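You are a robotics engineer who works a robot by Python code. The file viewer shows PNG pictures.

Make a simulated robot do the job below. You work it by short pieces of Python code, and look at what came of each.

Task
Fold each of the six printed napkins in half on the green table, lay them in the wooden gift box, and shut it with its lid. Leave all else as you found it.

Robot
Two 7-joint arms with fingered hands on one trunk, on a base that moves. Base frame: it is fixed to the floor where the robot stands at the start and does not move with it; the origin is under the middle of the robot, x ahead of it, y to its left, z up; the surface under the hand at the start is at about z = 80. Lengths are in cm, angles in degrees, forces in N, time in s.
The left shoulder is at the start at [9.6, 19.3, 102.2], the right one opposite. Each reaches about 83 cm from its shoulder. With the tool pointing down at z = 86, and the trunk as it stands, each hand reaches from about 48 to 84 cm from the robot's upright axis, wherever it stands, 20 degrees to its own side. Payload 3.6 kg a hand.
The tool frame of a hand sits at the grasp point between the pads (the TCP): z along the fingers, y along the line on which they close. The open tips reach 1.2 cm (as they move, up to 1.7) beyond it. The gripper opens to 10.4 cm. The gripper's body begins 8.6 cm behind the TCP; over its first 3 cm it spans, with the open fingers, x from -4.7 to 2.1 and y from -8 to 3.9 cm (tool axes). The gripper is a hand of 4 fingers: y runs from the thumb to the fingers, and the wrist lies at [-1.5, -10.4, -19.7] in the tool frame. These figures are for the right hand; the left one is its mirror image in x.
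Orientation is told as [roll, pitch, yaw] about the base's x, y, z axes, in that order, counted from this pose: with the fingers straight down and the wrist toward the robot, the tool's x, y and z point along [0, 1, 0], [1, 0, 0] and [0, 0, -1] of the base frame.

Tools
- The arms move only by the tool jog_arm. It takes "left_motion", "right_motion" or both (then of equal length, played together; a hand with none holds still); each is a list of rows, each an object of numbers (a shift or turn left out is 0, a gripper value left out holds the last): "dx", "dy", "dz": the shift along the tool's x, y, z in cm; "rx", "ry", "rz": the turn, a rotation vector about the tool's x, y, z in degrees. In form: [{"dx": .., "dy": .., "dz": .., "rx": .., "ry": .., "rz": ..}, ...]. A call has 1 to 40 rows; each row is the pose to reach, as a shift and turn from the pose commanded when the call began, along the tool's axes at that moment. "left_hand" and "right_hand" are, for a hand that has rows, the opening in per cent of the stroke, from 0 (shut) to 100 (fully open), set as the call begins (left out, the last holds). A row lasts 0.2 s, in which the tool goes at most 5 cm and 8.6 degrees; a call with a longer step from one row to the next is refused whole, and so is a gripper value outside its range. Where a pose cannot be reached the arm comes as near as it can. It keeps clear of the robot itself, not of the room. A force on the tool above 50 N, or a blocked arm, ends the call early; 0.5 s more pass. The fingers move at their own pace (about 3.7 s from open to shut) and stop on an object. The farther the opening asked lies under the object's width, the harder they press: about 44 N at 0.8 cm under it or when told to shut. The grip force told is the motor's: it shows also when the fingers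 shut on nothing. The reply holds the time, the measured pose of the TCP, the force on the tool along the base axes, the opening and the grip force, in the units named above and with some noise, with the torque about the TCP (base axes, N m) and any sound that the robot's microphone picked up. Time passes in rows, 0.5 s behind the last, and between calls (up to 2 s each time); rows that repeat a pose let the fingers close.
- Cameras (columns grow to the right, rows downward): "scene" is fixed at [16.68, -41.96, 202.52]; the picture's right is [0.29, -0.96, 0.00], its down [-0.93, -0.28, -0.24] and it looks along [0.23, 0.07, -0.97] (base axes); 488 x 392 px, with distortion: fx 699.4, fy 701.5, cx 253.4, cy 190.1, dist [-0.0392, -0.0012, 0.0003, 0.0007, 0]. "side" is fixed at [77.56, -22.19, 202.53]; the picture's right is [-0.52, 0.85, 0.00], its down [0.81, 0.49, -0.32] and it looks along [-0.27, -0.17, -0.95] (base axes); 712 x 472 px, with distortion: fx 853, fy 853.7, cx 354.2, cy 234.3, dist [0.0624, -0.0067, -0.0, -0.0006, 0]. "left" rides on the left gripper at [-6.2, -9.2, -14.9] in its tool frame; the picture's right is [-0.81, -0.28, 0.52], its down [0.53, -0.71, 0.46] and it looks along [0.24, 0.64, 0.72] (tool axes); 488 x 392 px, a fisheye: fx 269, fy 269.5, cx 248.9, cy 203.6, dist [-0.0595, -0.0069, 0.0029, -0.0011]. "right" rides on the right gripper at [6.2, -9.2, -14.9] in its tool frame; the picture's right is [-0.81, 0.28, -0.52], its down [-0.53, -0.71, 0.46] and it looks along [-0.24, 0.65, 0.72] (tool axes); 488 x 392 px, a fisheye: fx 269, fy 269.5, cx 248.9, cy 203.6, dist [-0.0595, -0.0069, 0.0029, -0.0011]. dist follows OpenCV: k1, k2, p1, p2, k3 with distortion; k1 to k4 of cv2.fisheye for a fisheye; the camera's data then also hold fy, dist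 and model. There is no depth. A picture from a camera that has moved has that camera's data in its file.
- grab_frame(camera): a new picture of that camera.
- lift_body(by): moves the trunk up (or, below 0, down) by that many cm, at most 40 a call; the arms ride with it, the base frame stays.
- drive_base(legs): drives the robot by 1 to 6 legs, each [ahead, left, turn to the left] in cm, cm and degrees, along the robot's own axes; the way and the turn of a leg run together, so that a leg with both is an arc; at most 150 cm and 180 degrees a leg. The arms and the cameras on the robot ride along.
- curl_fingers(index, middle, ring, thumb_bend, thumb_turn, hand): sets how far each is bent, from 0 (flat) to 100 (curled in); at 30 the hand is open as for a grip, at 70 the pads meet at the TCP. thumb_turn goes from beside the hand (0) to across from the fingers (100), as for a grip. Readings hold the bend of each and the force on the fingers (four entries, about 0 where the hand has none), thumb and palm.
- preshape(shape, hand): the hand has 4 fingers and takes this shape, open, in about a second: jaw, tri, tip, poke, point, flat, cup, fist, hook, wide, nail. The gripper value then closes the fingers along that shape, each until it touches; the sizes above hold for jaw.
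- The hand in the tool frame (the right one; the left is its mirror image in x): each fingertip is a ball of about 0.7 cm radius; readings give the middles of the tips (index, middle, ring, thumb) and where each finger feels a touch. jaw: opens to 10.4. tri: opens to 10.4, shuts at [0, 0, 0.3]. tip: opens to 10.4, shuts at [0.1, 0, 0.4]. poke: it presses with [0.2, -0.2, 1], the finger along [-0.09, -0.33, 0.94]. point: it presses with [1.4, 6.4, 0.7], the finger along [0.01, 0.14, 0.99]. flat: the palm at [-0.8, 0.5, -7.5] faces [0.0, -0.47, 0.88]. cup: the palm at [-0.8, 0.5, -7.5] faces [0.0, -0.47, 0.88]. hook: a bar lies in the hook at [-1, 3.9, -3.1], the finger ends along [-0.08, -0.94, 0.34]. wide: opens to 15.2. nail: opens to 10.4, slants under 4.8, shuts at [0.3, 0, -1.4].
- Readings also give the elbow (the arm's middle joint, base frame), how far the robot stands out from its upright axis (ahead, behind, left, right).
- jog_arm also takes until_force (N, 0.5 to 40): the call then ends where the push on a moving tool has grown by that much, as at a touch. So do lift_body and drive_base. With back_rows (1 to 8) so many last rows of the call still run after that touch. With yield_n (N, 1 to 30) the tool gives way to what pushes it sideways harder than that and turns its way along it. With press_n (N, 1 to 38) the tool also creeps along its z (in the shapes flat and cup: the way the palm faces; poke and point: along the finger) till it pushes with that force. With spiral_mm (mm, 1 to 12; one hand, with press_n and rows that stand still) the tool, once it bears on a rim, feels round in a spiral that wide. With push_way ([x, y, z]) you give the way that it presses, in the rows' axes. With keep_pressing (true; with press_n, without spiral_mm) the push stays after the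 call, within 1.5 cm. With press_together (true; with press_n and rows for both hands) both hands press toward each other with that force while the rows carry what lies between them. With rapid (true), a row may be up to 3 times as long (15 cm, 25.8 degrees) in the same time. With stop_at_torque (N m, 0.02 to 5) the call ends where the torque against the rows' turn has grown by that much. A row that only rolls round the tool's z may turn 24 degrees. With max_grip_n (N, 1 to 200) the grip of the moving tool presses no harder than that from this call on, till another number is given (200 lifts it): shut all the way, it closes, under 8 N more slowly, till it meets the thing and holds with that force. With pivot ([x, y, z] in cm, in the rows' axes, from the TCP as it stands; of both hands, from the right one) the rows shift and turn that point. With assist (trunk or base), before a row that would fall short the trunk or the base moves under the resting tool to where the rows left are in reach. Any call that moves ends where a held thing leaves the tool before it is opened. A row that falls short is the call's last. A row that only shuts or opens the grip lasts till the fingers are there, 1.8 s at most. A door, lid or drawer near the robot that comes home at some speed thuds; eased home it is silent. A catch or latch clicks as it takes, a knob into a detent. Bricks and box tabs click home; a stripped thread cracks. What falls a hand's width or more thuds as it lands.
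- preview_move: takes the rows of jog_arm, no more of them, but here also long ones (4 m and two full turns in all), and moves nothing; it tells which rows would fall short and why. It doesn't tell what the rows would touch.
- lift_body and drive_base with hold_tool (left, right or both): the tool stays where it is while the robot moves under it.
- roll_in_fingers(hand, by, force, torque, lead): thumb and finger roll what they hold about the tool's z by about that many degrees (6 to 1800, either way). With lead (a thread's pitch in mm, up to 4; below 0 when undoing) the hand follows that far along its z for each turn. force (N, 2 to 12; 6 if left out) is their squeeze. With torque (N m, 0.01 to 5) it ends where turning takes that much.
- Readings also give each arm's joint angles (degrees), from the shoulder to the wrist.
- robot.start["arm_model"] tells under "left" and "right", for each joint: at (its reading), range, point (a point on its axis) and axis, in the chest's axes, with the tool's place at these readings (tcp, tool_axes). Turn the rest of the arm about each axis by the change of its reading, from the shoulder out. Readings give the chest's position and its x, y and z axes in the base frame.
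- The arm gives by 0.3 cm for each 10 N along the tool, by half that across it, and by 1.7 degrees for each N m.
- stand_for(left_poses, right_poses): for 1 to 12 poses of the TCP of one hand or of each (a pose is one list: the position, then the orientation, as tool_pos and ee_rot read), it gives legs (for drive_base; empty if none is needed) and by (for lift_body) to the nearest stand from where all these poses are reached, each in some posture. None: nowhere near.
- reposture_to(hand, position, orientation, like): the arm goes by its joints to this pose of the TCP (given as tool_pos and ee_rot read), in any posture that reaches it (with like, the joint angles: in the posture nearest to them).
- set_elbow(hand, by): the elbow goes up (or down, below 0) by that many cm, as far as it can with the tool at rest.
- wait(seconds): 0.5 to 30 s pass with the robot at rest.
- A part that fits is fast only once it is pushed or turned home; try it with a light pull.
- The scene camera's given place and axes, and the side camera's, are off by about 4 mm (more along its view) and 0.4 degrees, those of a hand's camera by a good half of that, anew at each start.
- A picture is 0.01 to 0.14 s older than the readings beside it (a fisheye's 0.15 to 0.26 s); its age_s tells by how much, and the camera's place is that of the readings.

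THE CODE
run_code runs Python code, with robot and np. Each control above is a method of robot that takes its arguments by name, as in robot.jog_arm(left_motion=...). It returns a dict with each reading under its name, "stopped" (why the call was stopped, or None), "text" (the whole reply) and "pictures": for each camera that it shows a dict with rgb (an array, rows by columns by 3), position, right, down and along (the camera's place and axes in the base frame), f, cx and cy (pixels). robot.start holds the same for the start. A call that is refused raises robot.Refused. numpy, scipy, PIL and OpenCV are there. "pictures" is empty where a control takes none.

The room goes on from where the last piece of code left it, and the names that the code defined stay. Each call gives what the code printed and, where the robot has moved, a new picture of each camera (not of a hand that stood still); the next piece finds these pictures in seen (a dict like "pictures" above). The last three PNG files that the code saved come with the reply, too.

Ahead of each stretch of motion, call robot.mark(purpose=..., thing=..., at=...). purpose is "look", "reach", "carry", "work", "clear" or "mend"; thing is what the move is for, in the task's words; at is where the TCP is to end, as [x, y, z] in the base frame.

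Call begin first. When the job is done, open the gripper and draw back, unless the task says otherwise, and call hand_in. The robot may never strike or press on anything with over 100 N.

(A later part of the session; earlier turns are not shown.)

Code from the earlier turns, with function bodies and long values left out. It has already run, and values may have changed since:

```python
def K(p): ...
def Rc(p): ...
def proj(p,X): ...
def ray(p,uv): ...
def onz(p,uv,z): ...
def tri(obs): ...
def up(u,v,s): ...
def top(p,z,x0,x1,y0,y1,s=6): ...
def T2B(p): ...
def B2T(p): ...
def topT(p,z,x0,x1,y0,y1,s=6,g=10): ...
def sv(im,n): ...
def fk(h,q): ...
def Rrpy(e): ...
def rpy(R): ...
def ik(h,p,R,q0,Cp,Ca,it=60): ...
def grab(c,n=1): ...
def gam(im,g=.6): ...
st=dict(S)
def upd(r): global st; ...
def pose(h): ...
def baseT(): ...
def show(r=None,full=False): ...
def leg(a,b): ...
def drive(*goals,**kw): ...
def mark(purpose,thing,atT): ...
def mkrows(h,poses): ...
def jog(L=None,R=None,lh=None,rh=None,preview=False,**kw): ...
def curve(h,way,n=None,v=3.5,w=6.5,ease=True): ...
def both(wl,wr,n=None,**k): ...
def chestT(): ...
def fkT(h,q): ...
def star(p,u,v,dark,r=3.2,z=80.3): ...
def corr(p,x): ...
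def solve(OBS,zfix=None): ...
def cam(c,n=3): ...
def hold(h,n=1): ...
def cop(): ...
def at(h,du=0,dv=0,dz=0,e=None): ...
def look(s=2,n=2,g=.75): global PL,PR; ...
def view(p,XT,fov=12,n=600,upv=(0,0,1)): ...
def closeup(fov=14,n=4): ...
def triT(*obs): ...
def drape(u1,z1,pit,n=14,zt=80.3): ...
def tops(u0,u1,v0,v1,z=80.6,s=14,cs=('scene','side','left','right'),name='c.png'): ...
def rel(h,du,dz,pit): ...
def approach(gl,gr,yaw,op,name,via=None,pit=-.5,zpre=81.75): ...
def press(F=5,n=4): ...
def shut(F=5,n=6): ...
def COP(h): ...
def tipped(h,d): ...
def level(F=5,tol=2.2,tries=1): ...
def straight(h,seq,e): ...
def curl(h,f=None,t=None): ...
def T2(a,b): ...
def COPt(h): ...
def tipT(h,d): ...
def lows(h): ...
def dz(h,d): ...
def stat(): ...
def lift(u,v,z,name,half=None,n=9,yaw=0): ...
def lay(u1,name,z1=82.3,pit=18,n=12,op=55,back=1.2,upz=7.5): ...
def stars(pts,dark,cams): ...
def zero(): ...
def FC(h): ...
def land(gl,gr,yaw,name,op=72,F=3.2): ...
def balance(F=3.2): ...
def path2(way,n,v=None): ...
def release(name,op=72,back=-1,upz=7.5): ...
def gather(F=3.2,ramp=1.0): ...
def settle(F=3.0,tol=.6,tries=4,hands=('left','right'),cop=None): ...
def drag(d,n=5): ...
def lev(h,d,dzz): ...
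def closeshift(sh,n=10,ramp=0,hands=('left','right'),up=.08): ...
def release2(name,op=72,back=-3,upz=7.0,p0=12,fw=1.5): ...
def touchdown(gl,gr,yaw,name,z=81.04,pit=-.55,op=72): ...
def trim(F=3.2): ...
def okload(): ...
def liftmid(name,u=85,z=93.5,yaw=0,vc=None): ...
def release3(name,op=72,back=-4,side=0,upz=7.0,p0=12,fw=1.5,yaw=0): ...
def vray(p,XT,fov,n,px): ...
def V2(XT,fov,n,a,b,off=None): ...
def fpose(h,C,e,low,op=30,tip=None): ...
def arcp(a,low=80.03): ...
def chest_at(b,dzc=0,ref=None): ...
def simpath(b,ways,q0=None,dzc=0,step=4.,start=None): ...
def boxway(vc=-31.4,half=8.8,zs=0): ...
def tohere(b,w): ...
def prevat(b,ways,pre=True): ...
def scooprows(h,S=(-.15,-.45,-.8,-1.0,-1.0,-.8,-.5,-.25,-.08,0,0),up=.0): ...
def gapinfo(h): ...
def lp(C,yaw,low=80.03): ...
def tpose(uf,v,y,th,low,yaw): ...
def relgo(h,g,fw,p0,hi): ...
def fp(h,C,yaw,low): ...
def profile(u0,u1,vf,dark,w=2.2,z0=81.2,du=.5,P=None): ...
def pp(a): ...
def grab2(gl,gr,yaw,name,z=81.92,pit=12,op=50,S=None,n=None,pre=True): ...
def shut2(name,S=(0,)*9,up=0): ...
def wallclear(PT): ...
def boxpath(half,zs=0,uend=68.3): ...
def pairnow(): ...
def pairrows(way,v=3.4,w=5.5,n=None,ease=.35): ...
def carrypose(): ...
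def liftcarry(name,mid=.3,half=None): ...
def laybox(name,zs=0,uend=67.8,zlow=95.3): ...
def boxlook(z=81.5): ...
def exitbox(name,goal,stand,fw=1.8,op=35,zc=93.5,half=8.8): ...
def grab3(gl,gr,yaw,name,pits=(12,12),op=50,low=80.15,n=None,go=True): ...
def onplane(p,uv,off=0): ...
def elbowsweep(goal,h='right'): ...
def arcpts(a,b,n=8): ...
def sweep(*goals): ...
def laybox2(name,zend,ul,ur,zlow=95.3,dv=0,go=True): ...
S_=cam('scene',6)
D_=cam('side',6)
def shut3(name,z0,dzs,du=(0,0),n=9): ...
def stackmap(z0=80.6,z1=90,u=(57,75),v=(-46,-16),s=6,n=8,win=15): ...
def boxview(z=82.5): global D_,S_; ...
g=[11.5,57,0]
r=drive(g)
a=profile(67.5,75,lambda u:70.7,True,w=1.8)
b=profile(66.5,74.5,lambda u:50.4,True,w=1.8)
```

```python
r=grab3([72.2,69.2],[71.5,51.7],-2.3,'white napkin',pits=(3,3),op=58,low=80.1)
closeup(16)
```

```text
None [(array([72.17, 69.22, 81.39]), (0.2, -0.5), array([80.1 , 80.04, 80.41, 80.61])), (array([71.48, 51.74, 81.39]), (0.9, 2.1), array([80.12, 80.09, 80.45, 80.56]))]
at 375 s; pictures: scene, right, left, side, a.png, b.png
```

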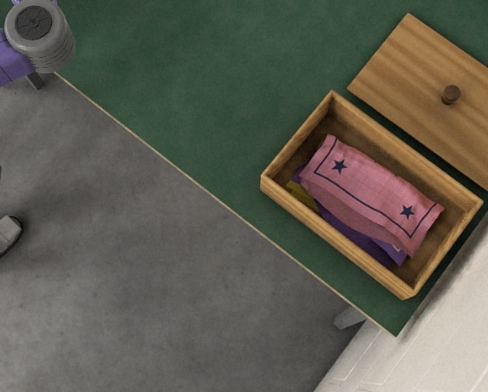

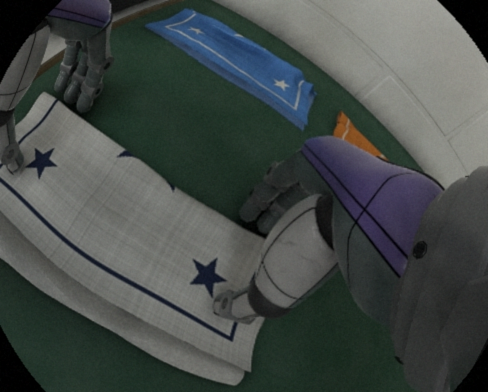

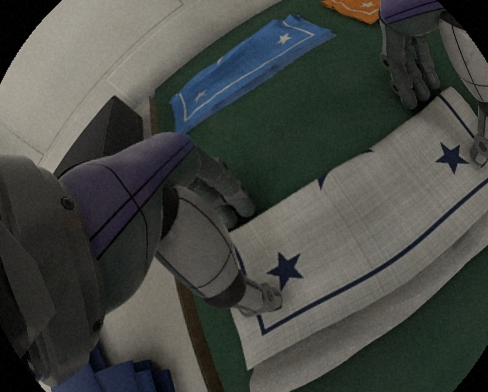

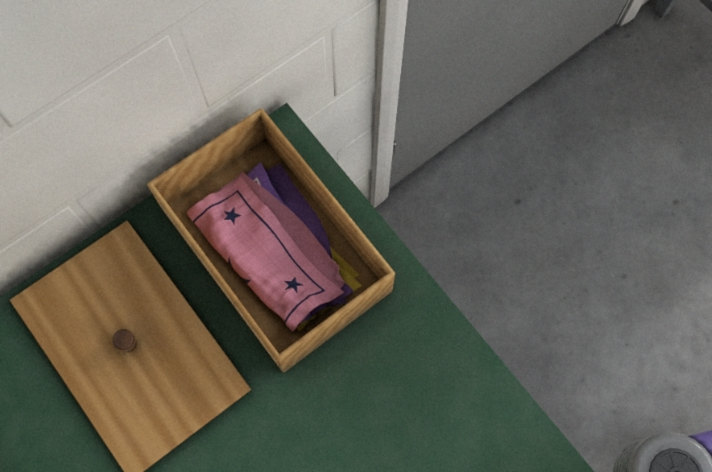

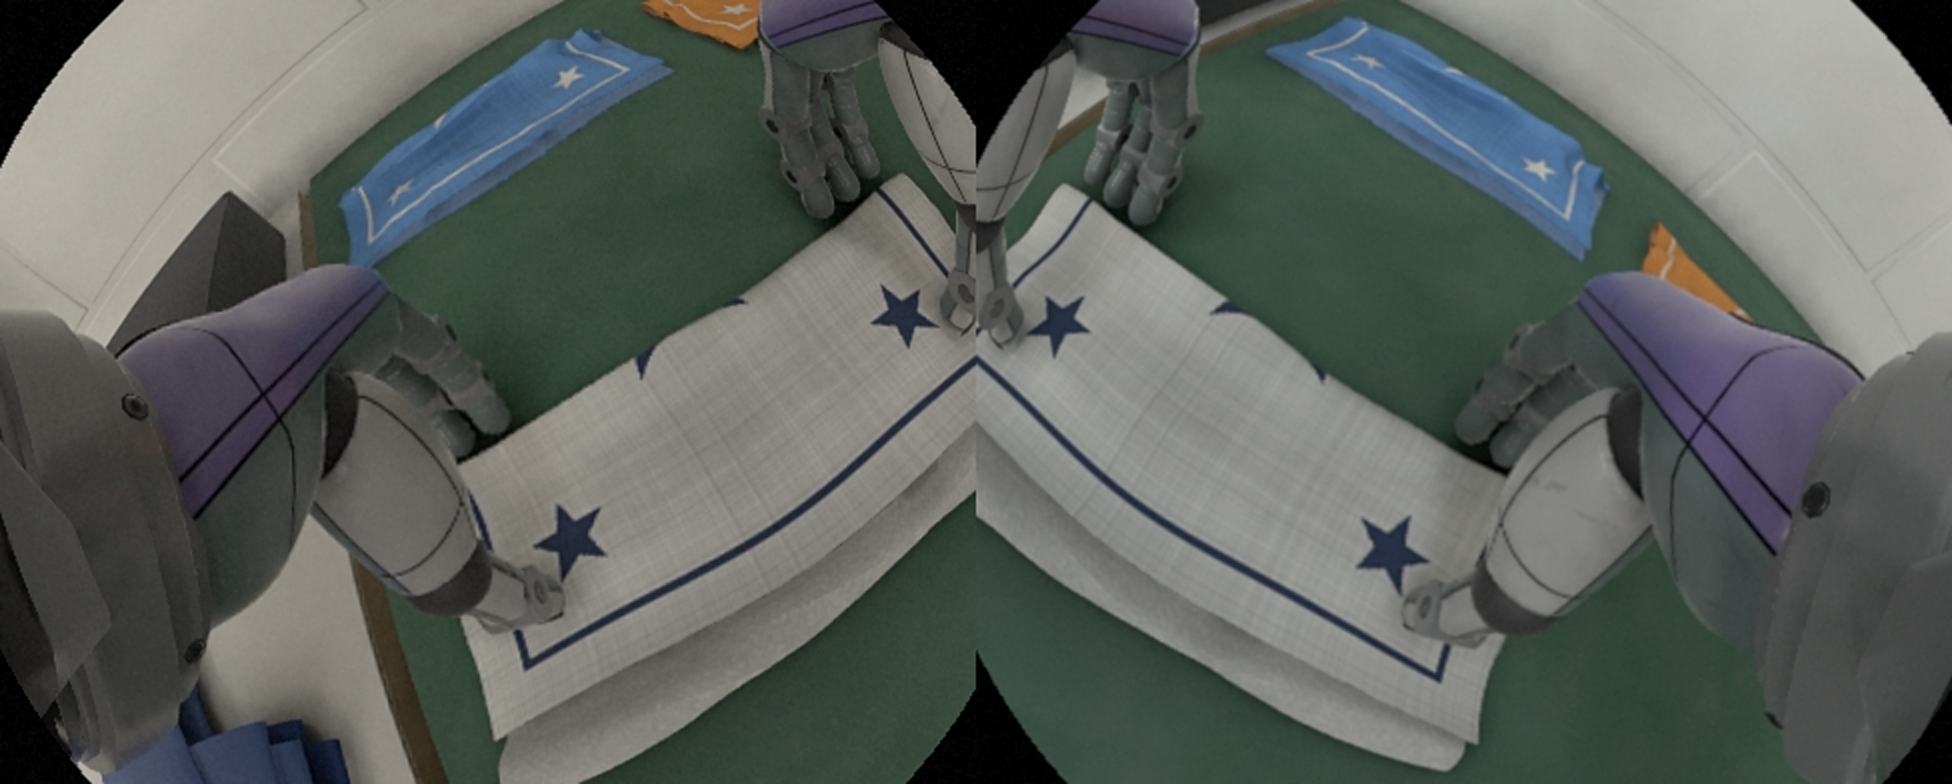

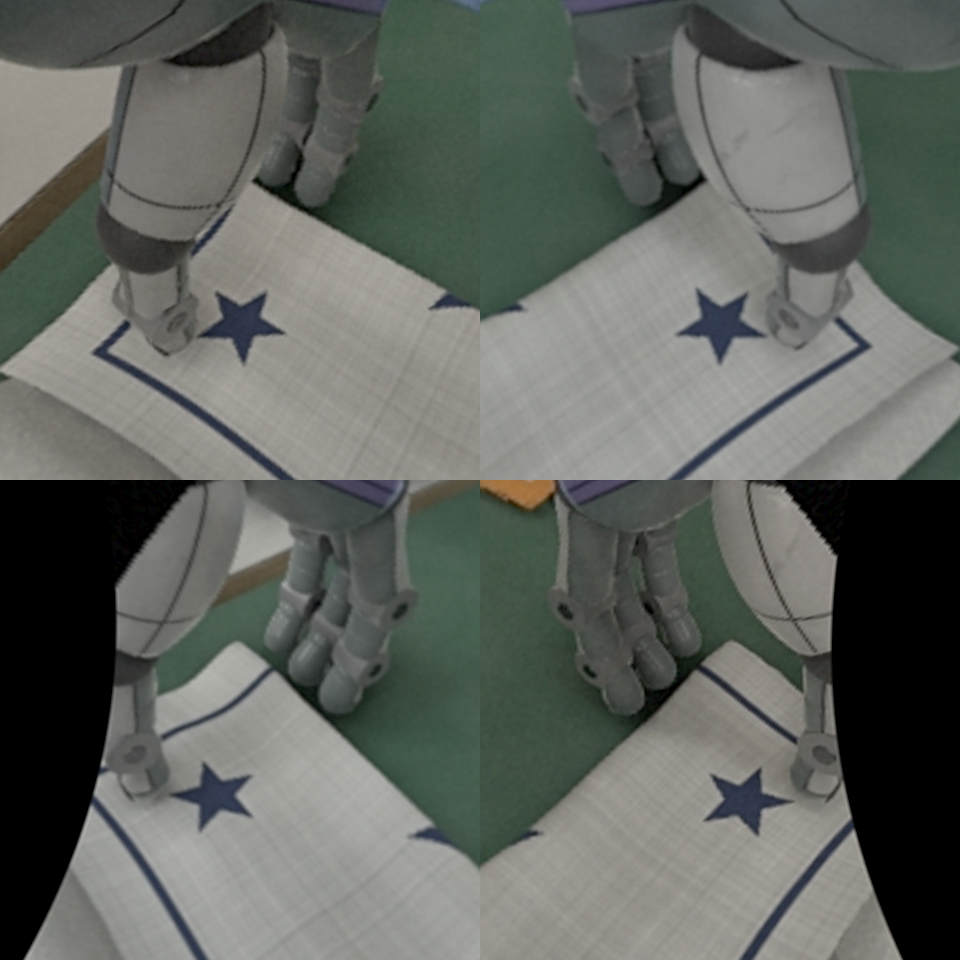

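```python
PL0,PR0=PL,PR
S=(-.15,-.45,-.75,-.9,-.9,-.7,-.45,-.2,-.05,0,0)
mark('reach','white napkin',(pose('left')[0]+pose('right')[0])/2)
r=jog(scooprows('left',S,-.03),scooprows('right',S,0),lh=0,rh=0,max_grip_n=10)
print(r['stopped'],[(FC(h),gapinfo(h),lows(h)) for h in('left','right')])
for h in('left','right'): print(h,np.array(st[h+'_fingertips']).round(2).tolist())
closeup(16)
sv(gam(np.vstack([np.hstack([topT(p,80.5,59,79,43,79,20,5) for p in q]) for q in((PL0,PR0),(PL,PR))]),.9),'c.png')
```

```text
None [((2.7, 0.3), ([1.6, 1.92], -1.11, 0.0, 9.1), array([80.37, 80.21, 80.68, 80.34])), ((1.6, -0.2), ([1.56, 1.84], -1.08, 0.0, 10.0), array([80.36, 80.3 , 80.8 , 80.41]))]
left [[-0.71, 0.31, 0.43], [1.26, 0.36, 0.58], [2.77, -0.05, 0.12], [0.03, -1.11, 0.52]]
right [[0.74, 0.3, 0.41], [-1.08, 0.4, 0.46], [-2.83, 0.06, -0.03], [0.02, -1.08, 0.43]]
at 378 s; pictures: scene, right, left, side, a.png, b.png, c.png
```

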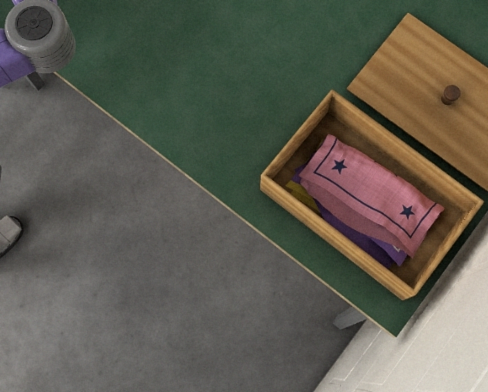

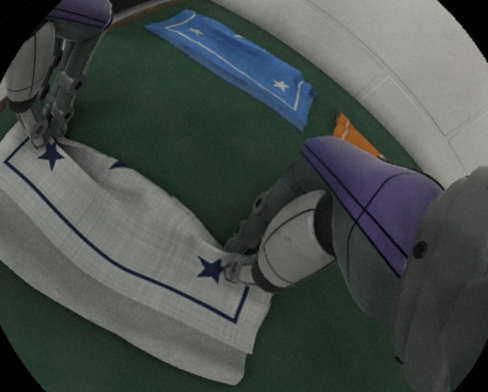

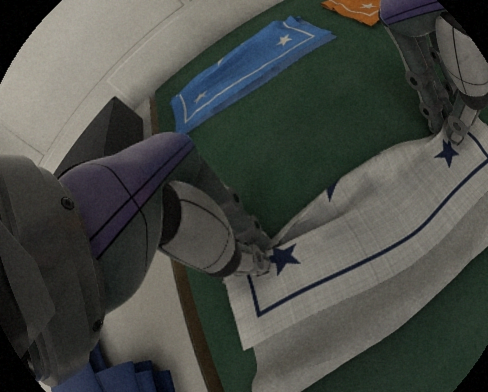

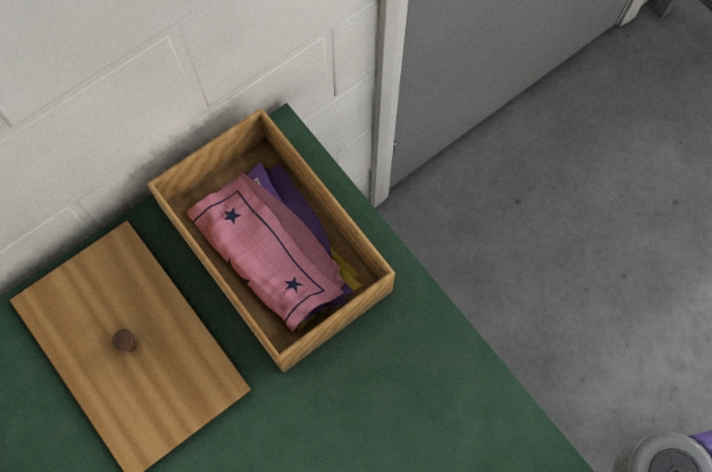

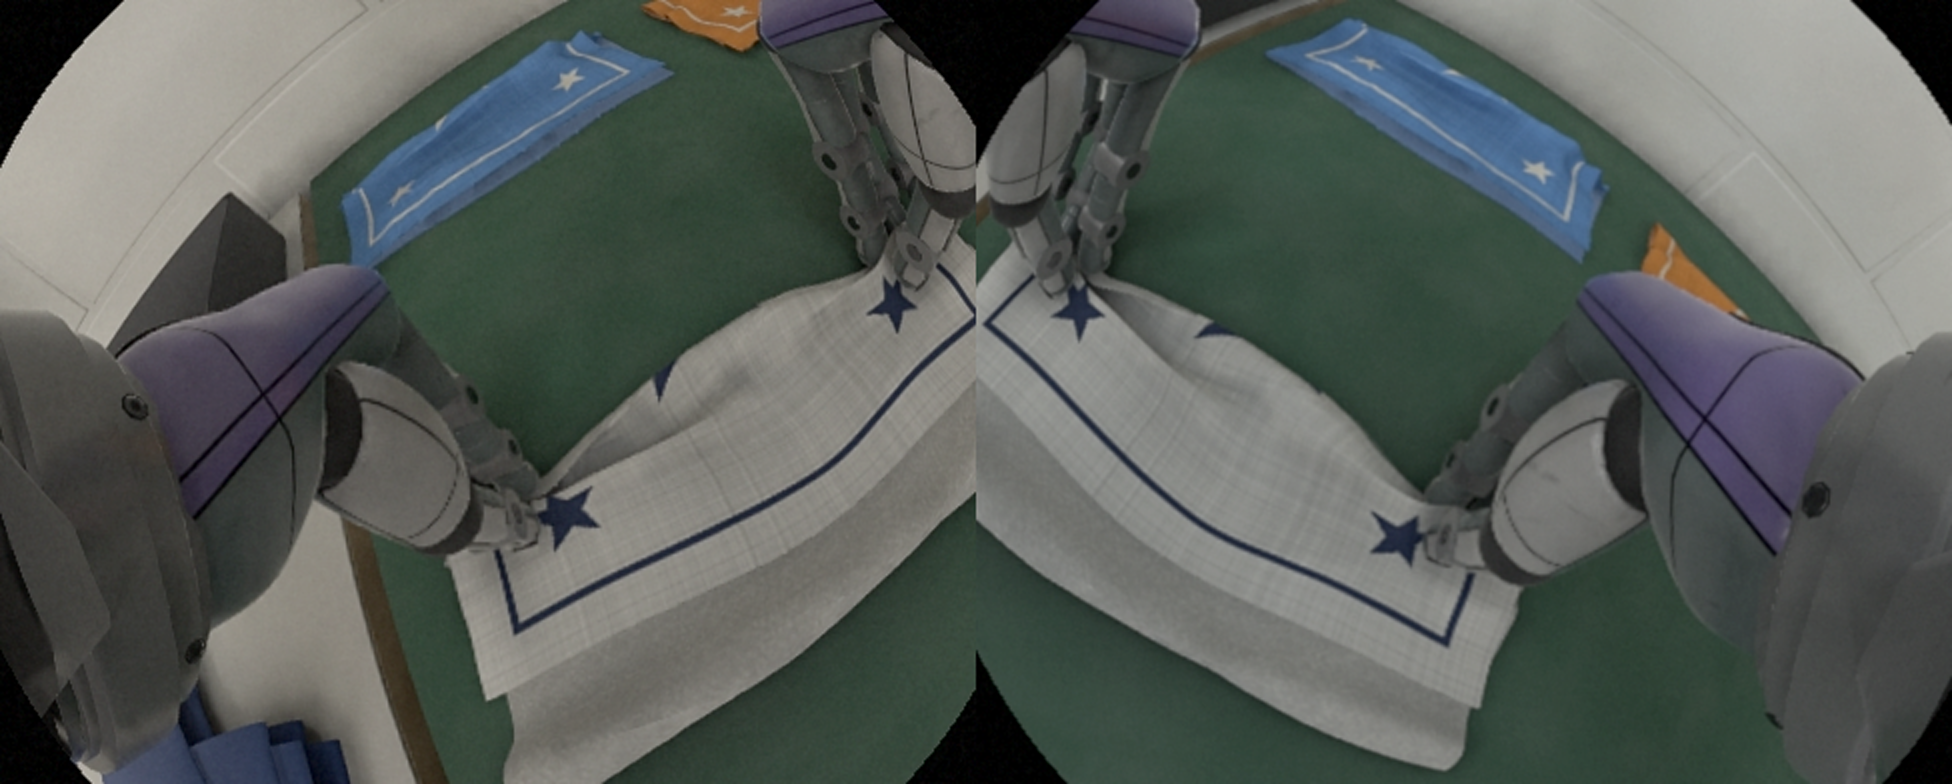

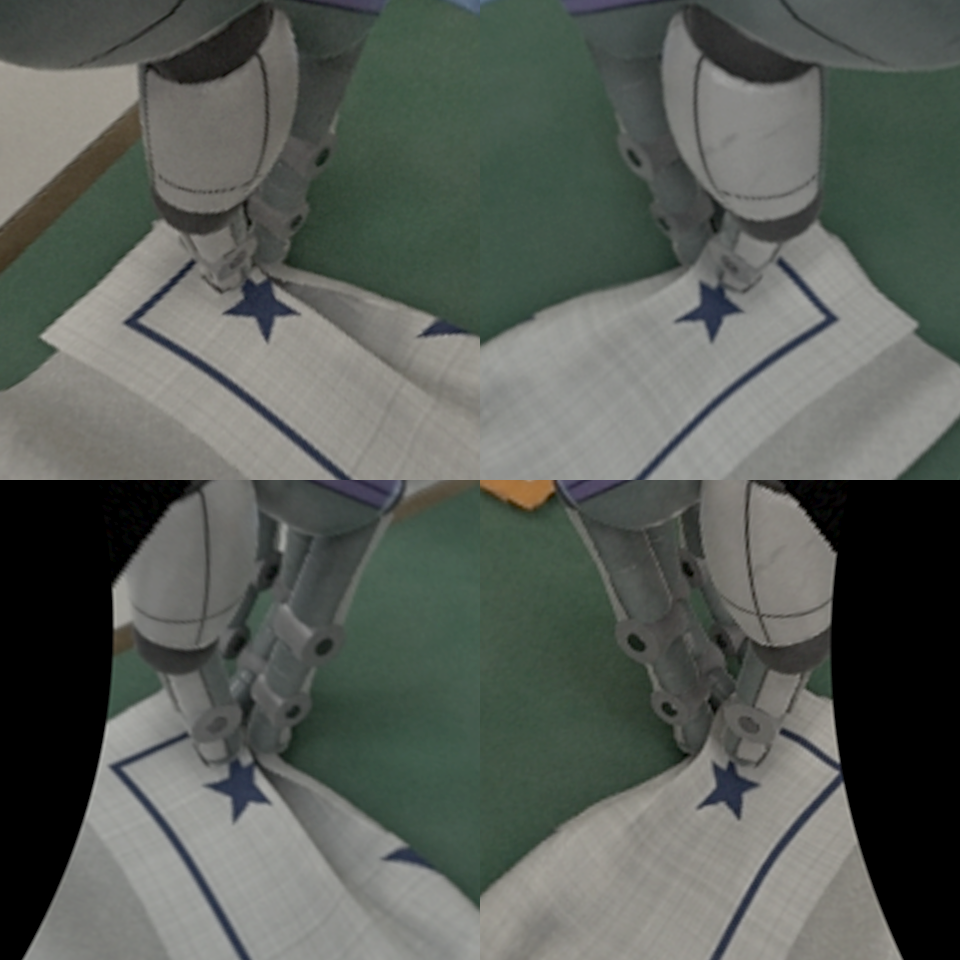

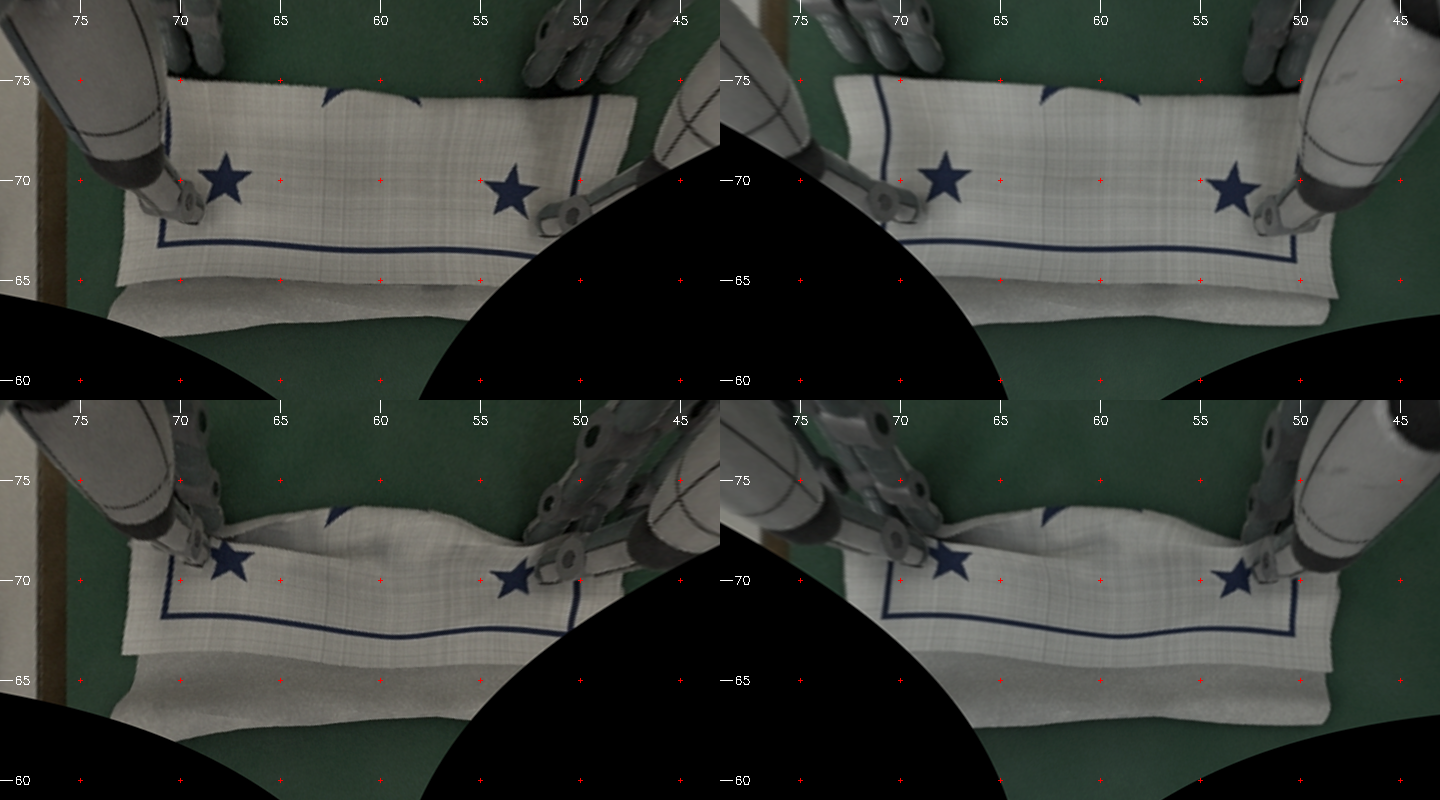

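```python
pl,pr=pose('left')[0],pose('right')[0]
L,R=both([[pl[0]+1.5,pl[1],82.6,0,3,-1.5],[76.2,pl[1],84.2,0,3,0]],[[pr[0]+1.7,pr[1],82.6,0,3,-1.5],[76.2,pr[1],84.2,0,3,0]],n=5)
mark('mend','white napkin',[76.2,60.5,84.2])
r=jog(L,R);print(r['stopped'],[(FC(h),gapinfo(h)) for h in('left','right')])
look(n=6)
sv(gam(np.hstack([topT(p,80.3,59,81,43,79,20,5) for p in (PL,PR)]),.9),'c.png')
```

```text
None [((-0.3, 3.0), ([0.9, 1.45], -0.57, 0.0, 10.3)), ((-0.2, 1.5), ([1.48, 1.79], -1.09, 0.0, 10.6))]
at 380 s; pictures: scene, right, left, side, a.png, c.png
```

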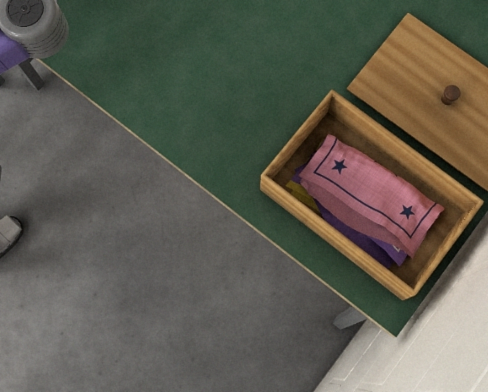

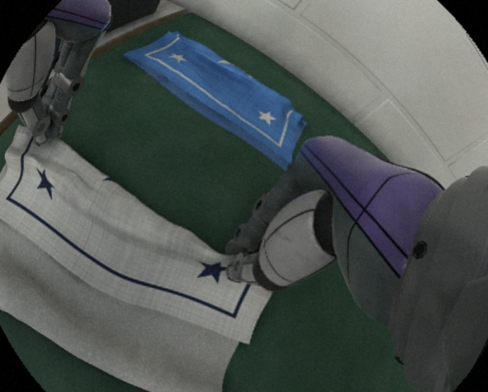

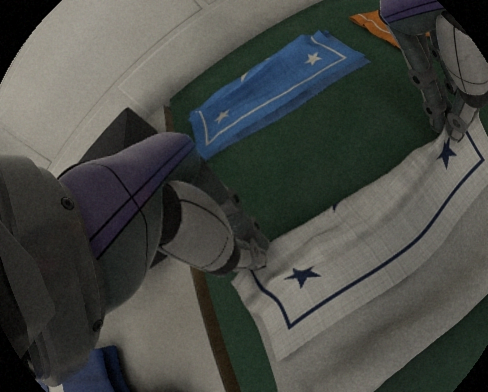

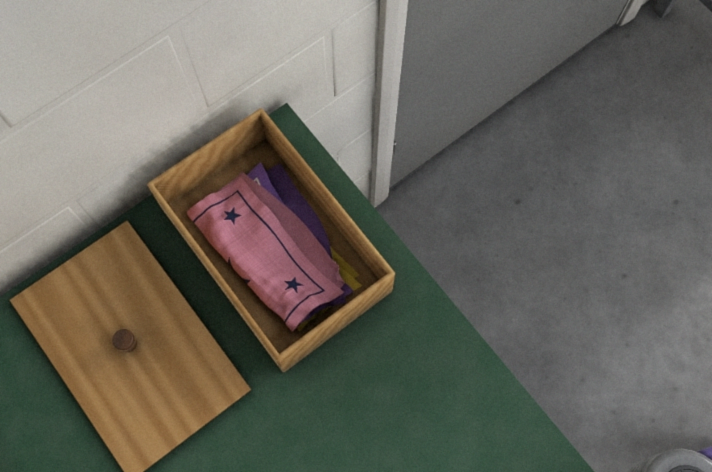

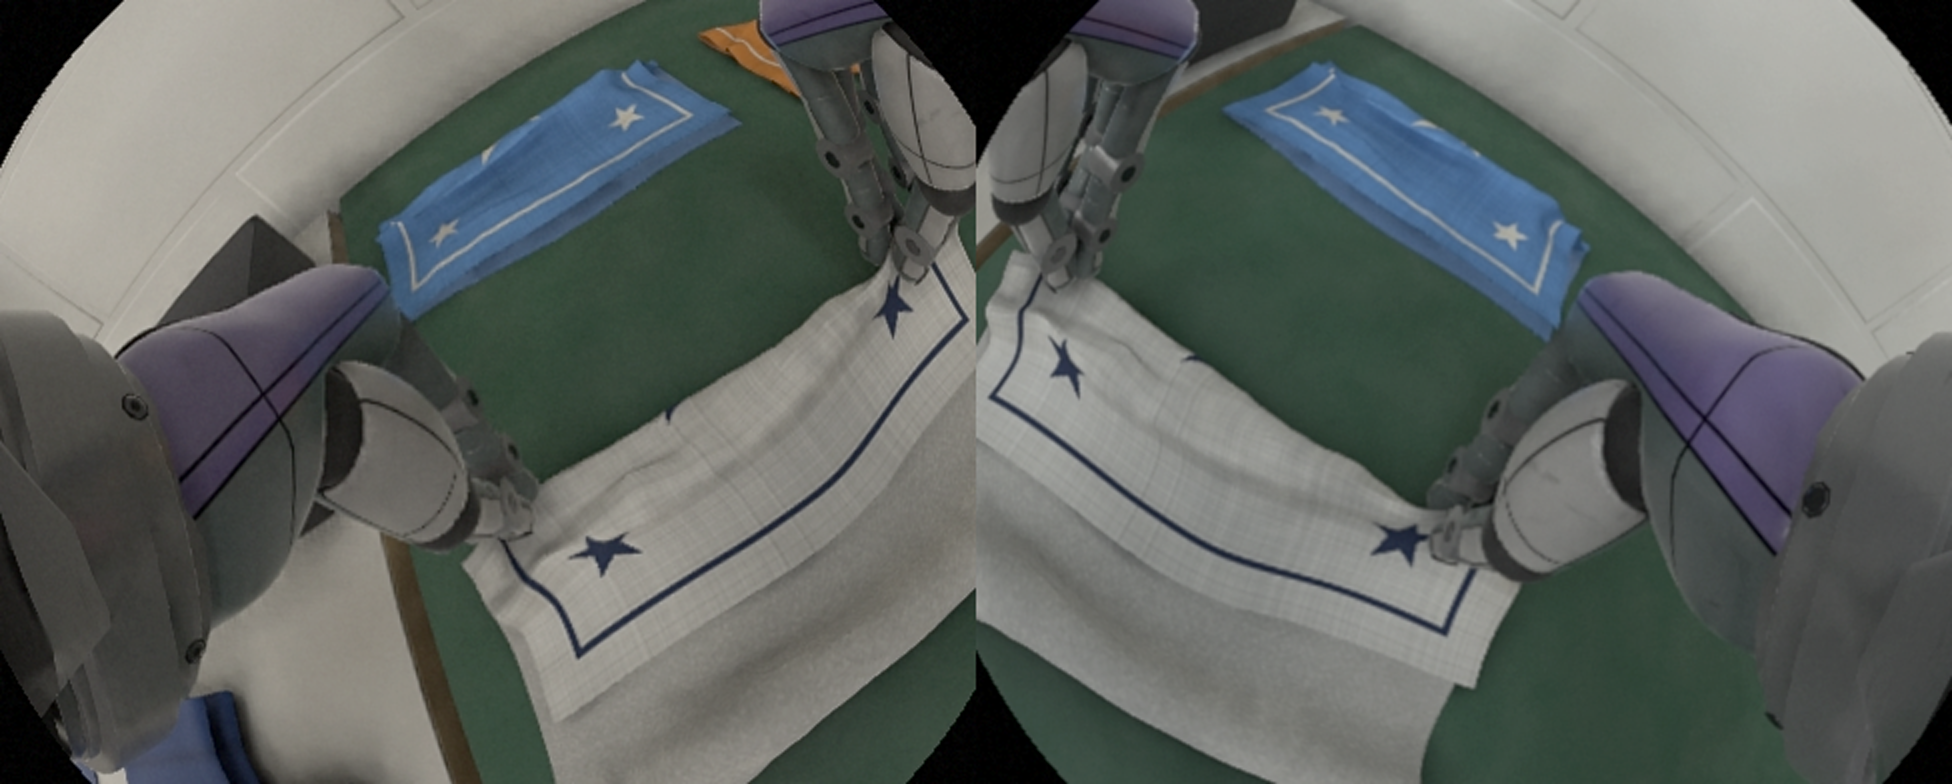

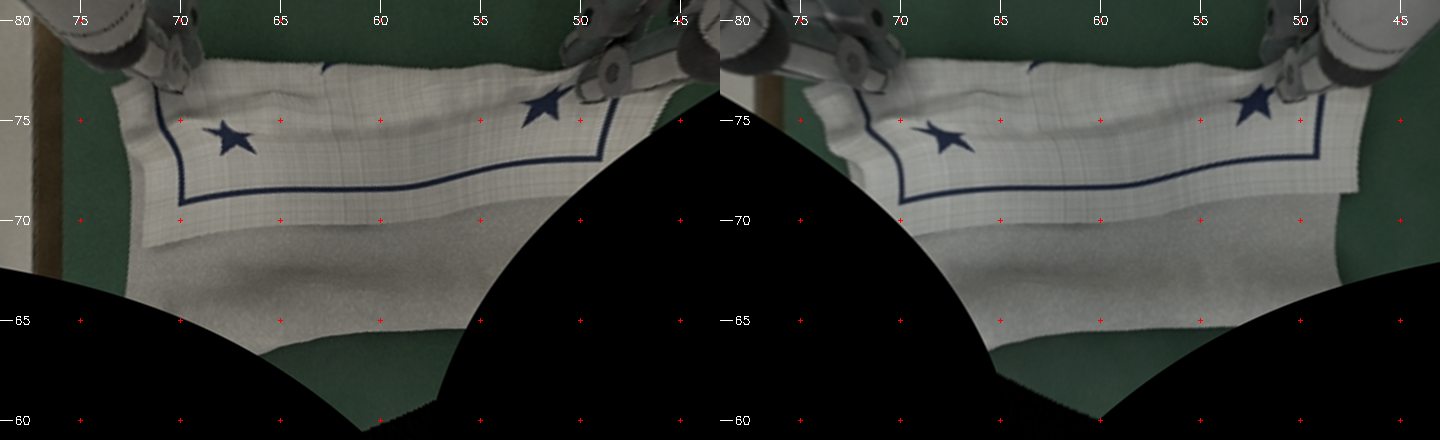

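```python
for h in('left','right'): print(h,np.array(st[h+'_fingertips']).round(2).tolist(),st[h+'_finger forces'],st[h+'_touch'],pose(h)[0].round(2))
print('star L',T2((604,553),(1067,368)),'star R',T2((893,308),(1402,543)),'line L',T2((579,656),(991,398)),'line R',T2((966,321),(1445,632)),'bigstar',T2((669,420),(1186,358)))
a=profile(71.5,77.5,lambda u:70+max(0,u-73)*.3,True,w=2.5,z0=82);pp(a)
closeup(10,8)
```

```text
left [[-0.59, 0.14, 0.43], [1.21, 0.15, 0.5], [2.77, -0.05, 0.12], [-0.04, -0.57, 0.38]] [0.0, 0.1, 0.1, 0.0, 0.1, 0.1] [None, [0.67, 3.64, 1.23], None, None] [76.21 69.2  84.03]
right [[0.58, 0.22, 0.48], [-1.04, 0.44, 0.34], [-2.83, 0.06, -0.03], [-0.11, -1.09, 0.39]] [0.0, 0.1, 0.1, 0.0, 0.0, 0.1] [[1.01, 3.98, 1.18], [-0.67, 3.58, 1.18], None, None] [76.23 51.74 84.09]
star L (array([73.9, 67.4, 80.7]), [array([-0.2, -0.3]), array([-0.1,  0.3])]) star R (array([75.2, 52.6, 81.5]), [array([-0.5, -0.7]), array([-0.4,  0.8])]) line L (array([70.9, 70.1, 80. ]), [array([-0.3, -0.5]), array([-0.2,  0.5])]) line R (array([73.1, 49.2, 80.5]), [array([-0.7, -0.9]), array([-0.5,  1.1])]) bigstar (array([76.4, 62.9, 82.4]), [array([-0.8, -1.1]), array([-0.6,  1.1])])
(71.9 70.0 80.3) (72.5 69.9 80.5) (73.0 69.9 80.6) (73.2 69.8 81.3) (73.5 69.8 82.1) (73.8 70.0 82.5) (74.4 70.2 82.4) (74.7 70.2 82.6) (74.1 68.3 85.4) (75.5 70.2 83.1) (80.1 74.6 74.8) (75.2 68.4 85.5)
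at 380 s; pictures: a.png, b.png
```

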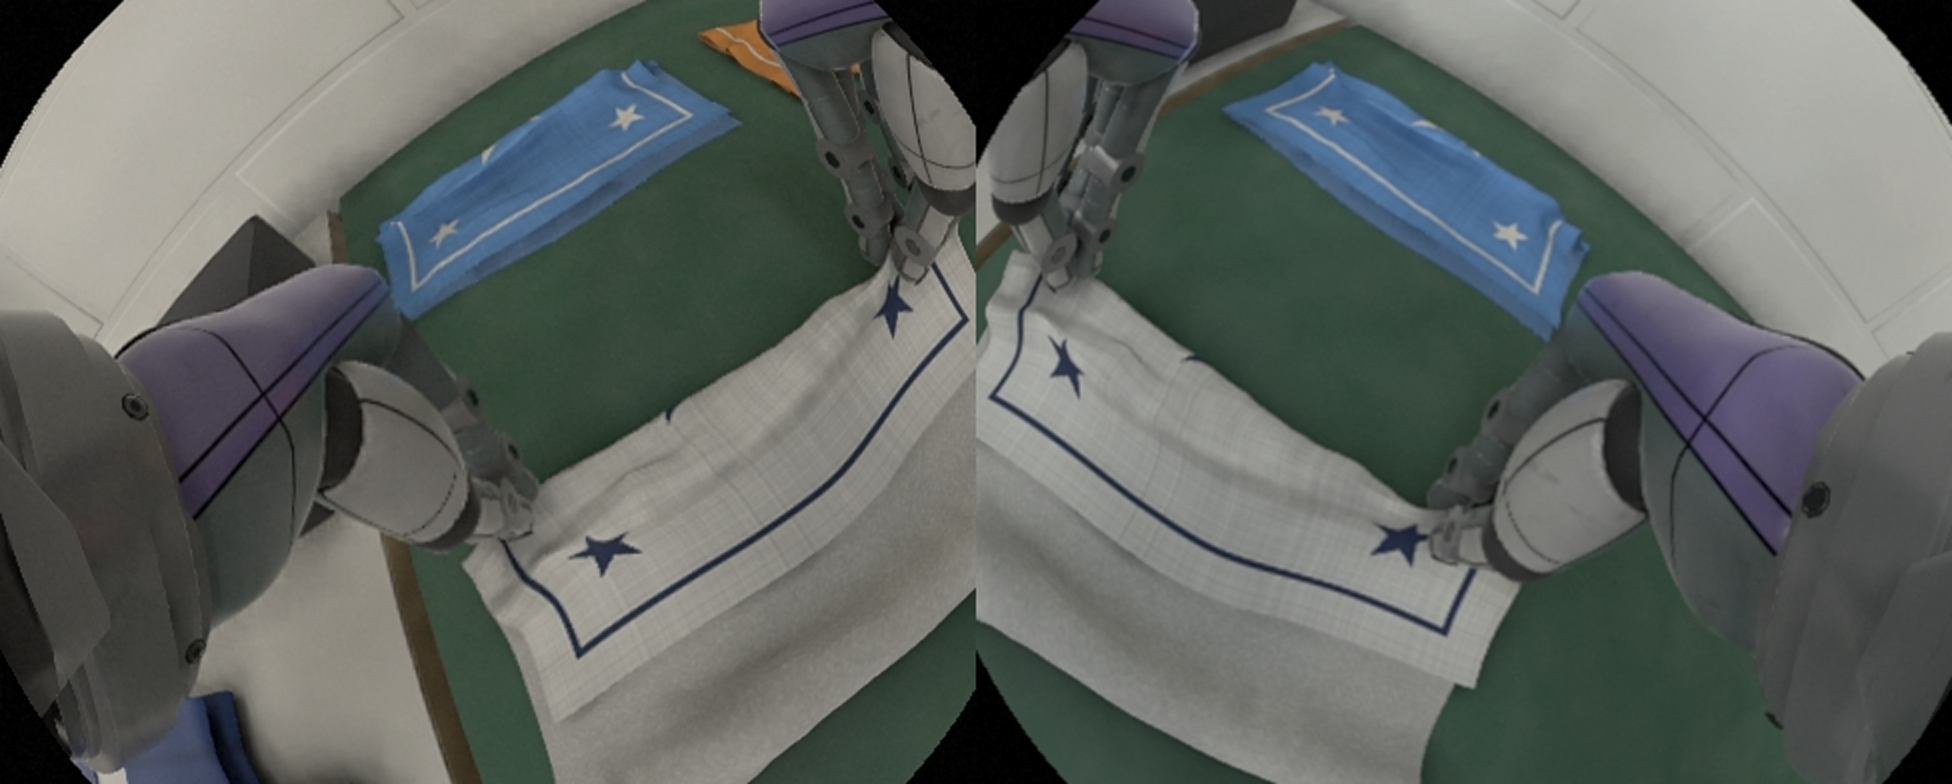

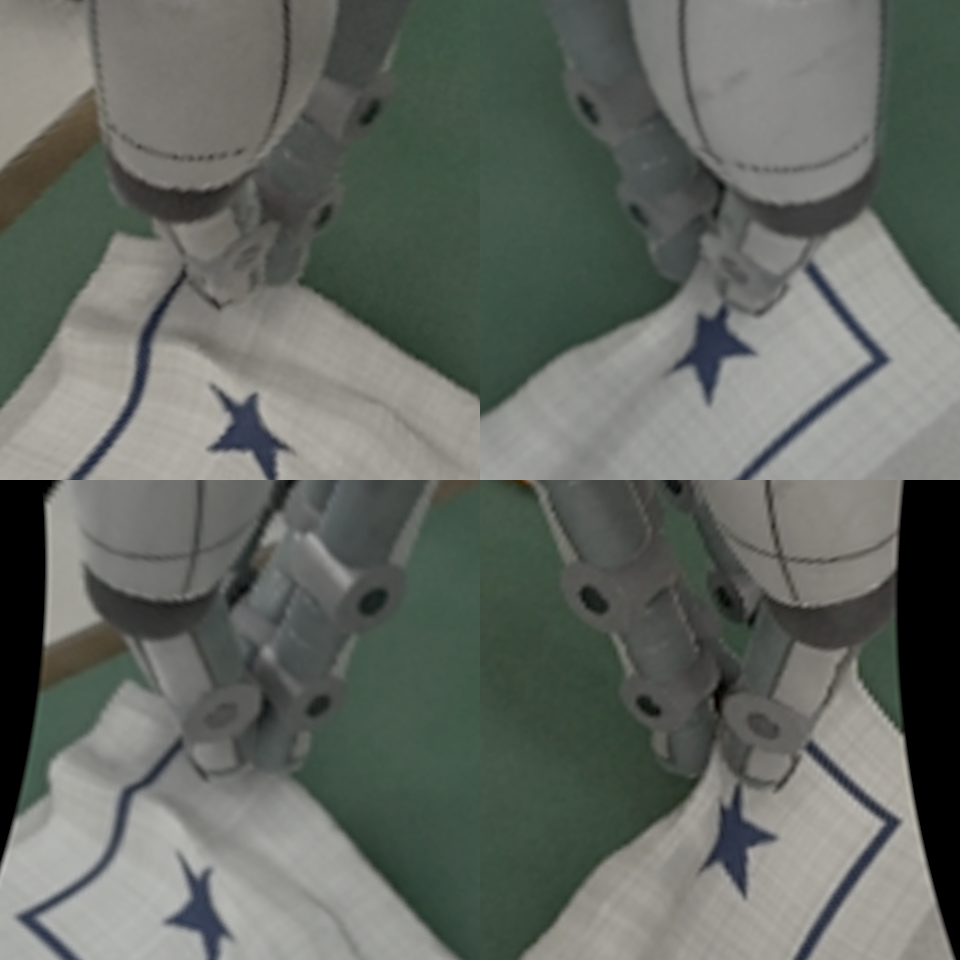

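```python
pl,pr=pose('left')[0],pose('right')[0]
L,R=both([[74,pl[1]-.15,86.9,0,3,0],[69.8,pl[1]-.3,89.9,0,3,0],[64.3,pl[1]-.3,91.2,0,3,0]],[[74.2,pr[1]+.05,86.0,0,3,0],[69.9,pr[1]+.1,87.6,0,3,0],[64.8,pr[1]+.1,87.5,0,3,0]],n=10)
print(jog(L,R,preview=True)['text'][:30])
mark('mend','white napkin',[64.5,60.5,89.3])
r=jog(L,R);print(r['stopped'],[(FC(h),gapinfo(h)) for h in('left','right')])
look(n=6)
sv(gam(np.hstack([topT(p,80.3,55,79,43,79,20,5) for p in (PL,PR)]),.9),'c.png')
```

```text
every row is in reach
left fin
None [((-0.5, -1.3), ([0.9, 1.45], -0.57, 0.0, 9.8)), ((-0.1, -3.0), ([1.48, 1.79], -1.09, 0.0, 10.2))]
at 382 s; pictures: scene, right, left, side, a.png, c.png
```

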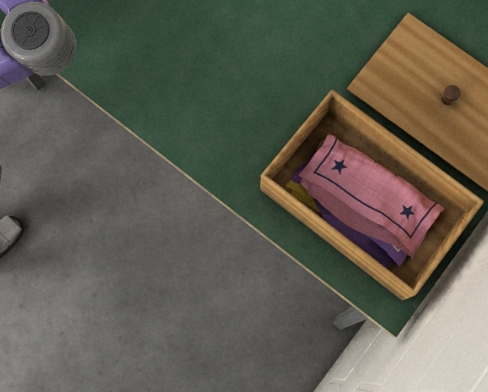

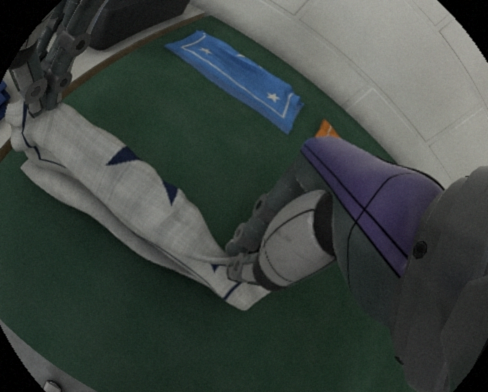

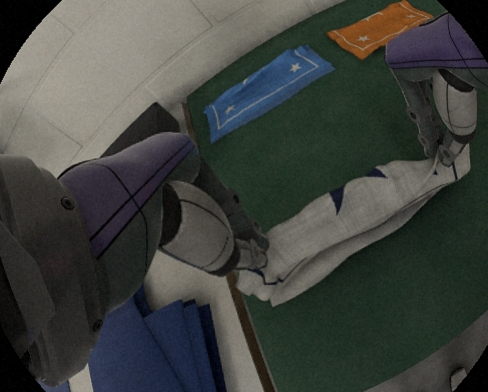

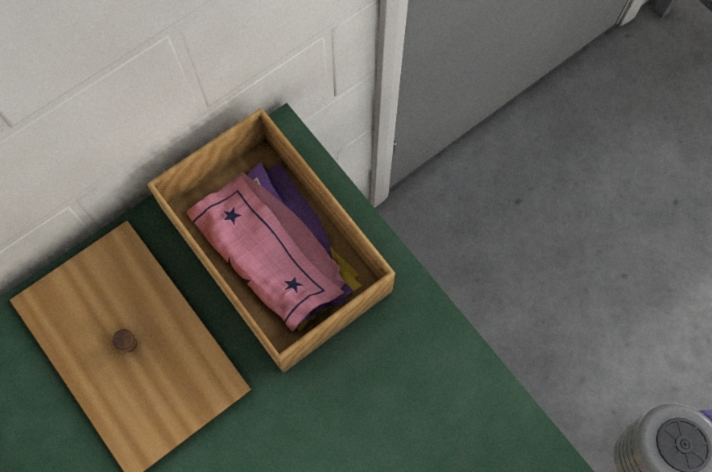

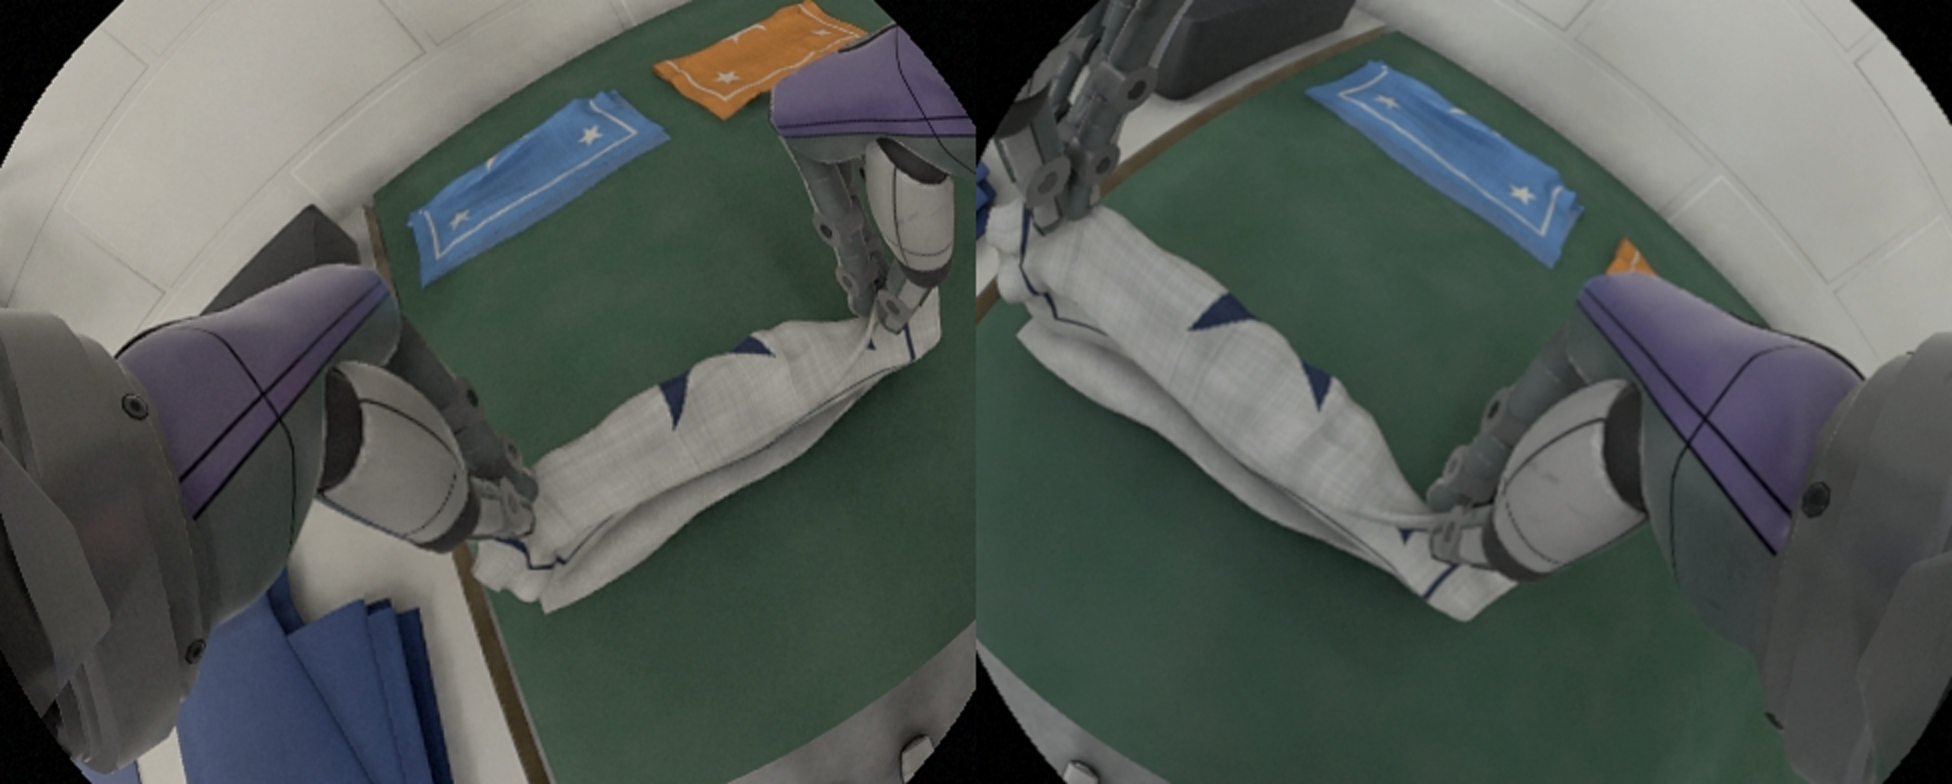

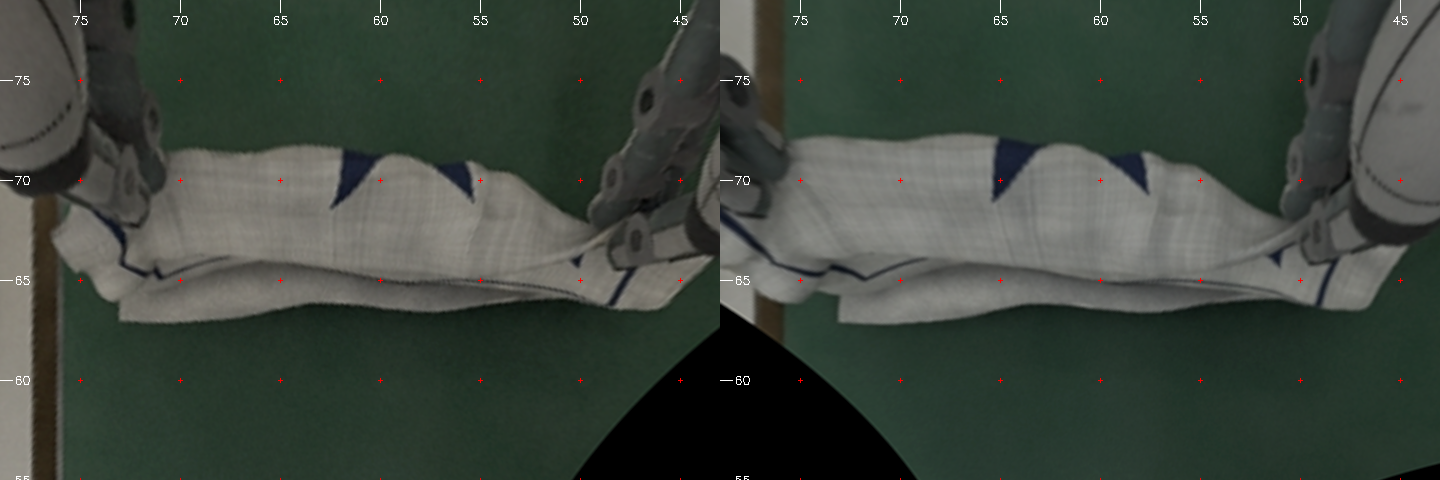

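```python
look(n=10)
print('line R',T2((912,360),(1425,595)),'line L',T2((561,563),(1053,316)),'bottom L',T2((547,612),(1018,336)),'topL edge',T2((535,603),(1012,302)))
print(B2T(PL['position']),B2T(PR['position']),pose('left')[0],pose('right')[0])
sv(gam(np.vstack([np.hstack([view(PL,[64,70,83],12,480),view(PR,[64,70,83],12,480)]),np.hstack([view(PL,[64,51,83],12,480),view(PR,[64,51,83],12,480)])]),.9),'b.png')
```

```text
line R (array([62.7, 50.5, 83.9]), [array([-0.3, -0.5]), array([-0.4,  0.7])]) line L (array([64.1, 70.2, 83.2]), [array([0.4, 0.7]), array([ 0.5, -0.7])]) bottom L (array([63. , 72.8, 80.4]), [array([0.1, 0.2]), array([ 0.1, -0.2])]) topL edge (array([62.6, 71.6, 84.5]), [array([-0.4, -1. ]), array([-0.7,  1. ])])
[ 55.63929253  62.71718043 106.48295109] [ 56.69316938  57.83459469 103.00091686] [64.24848886 68.83670372 91.19      ] [64.777905   51.71951299 87.5       ]
at 382 s; pictures: a.png, b.png
```

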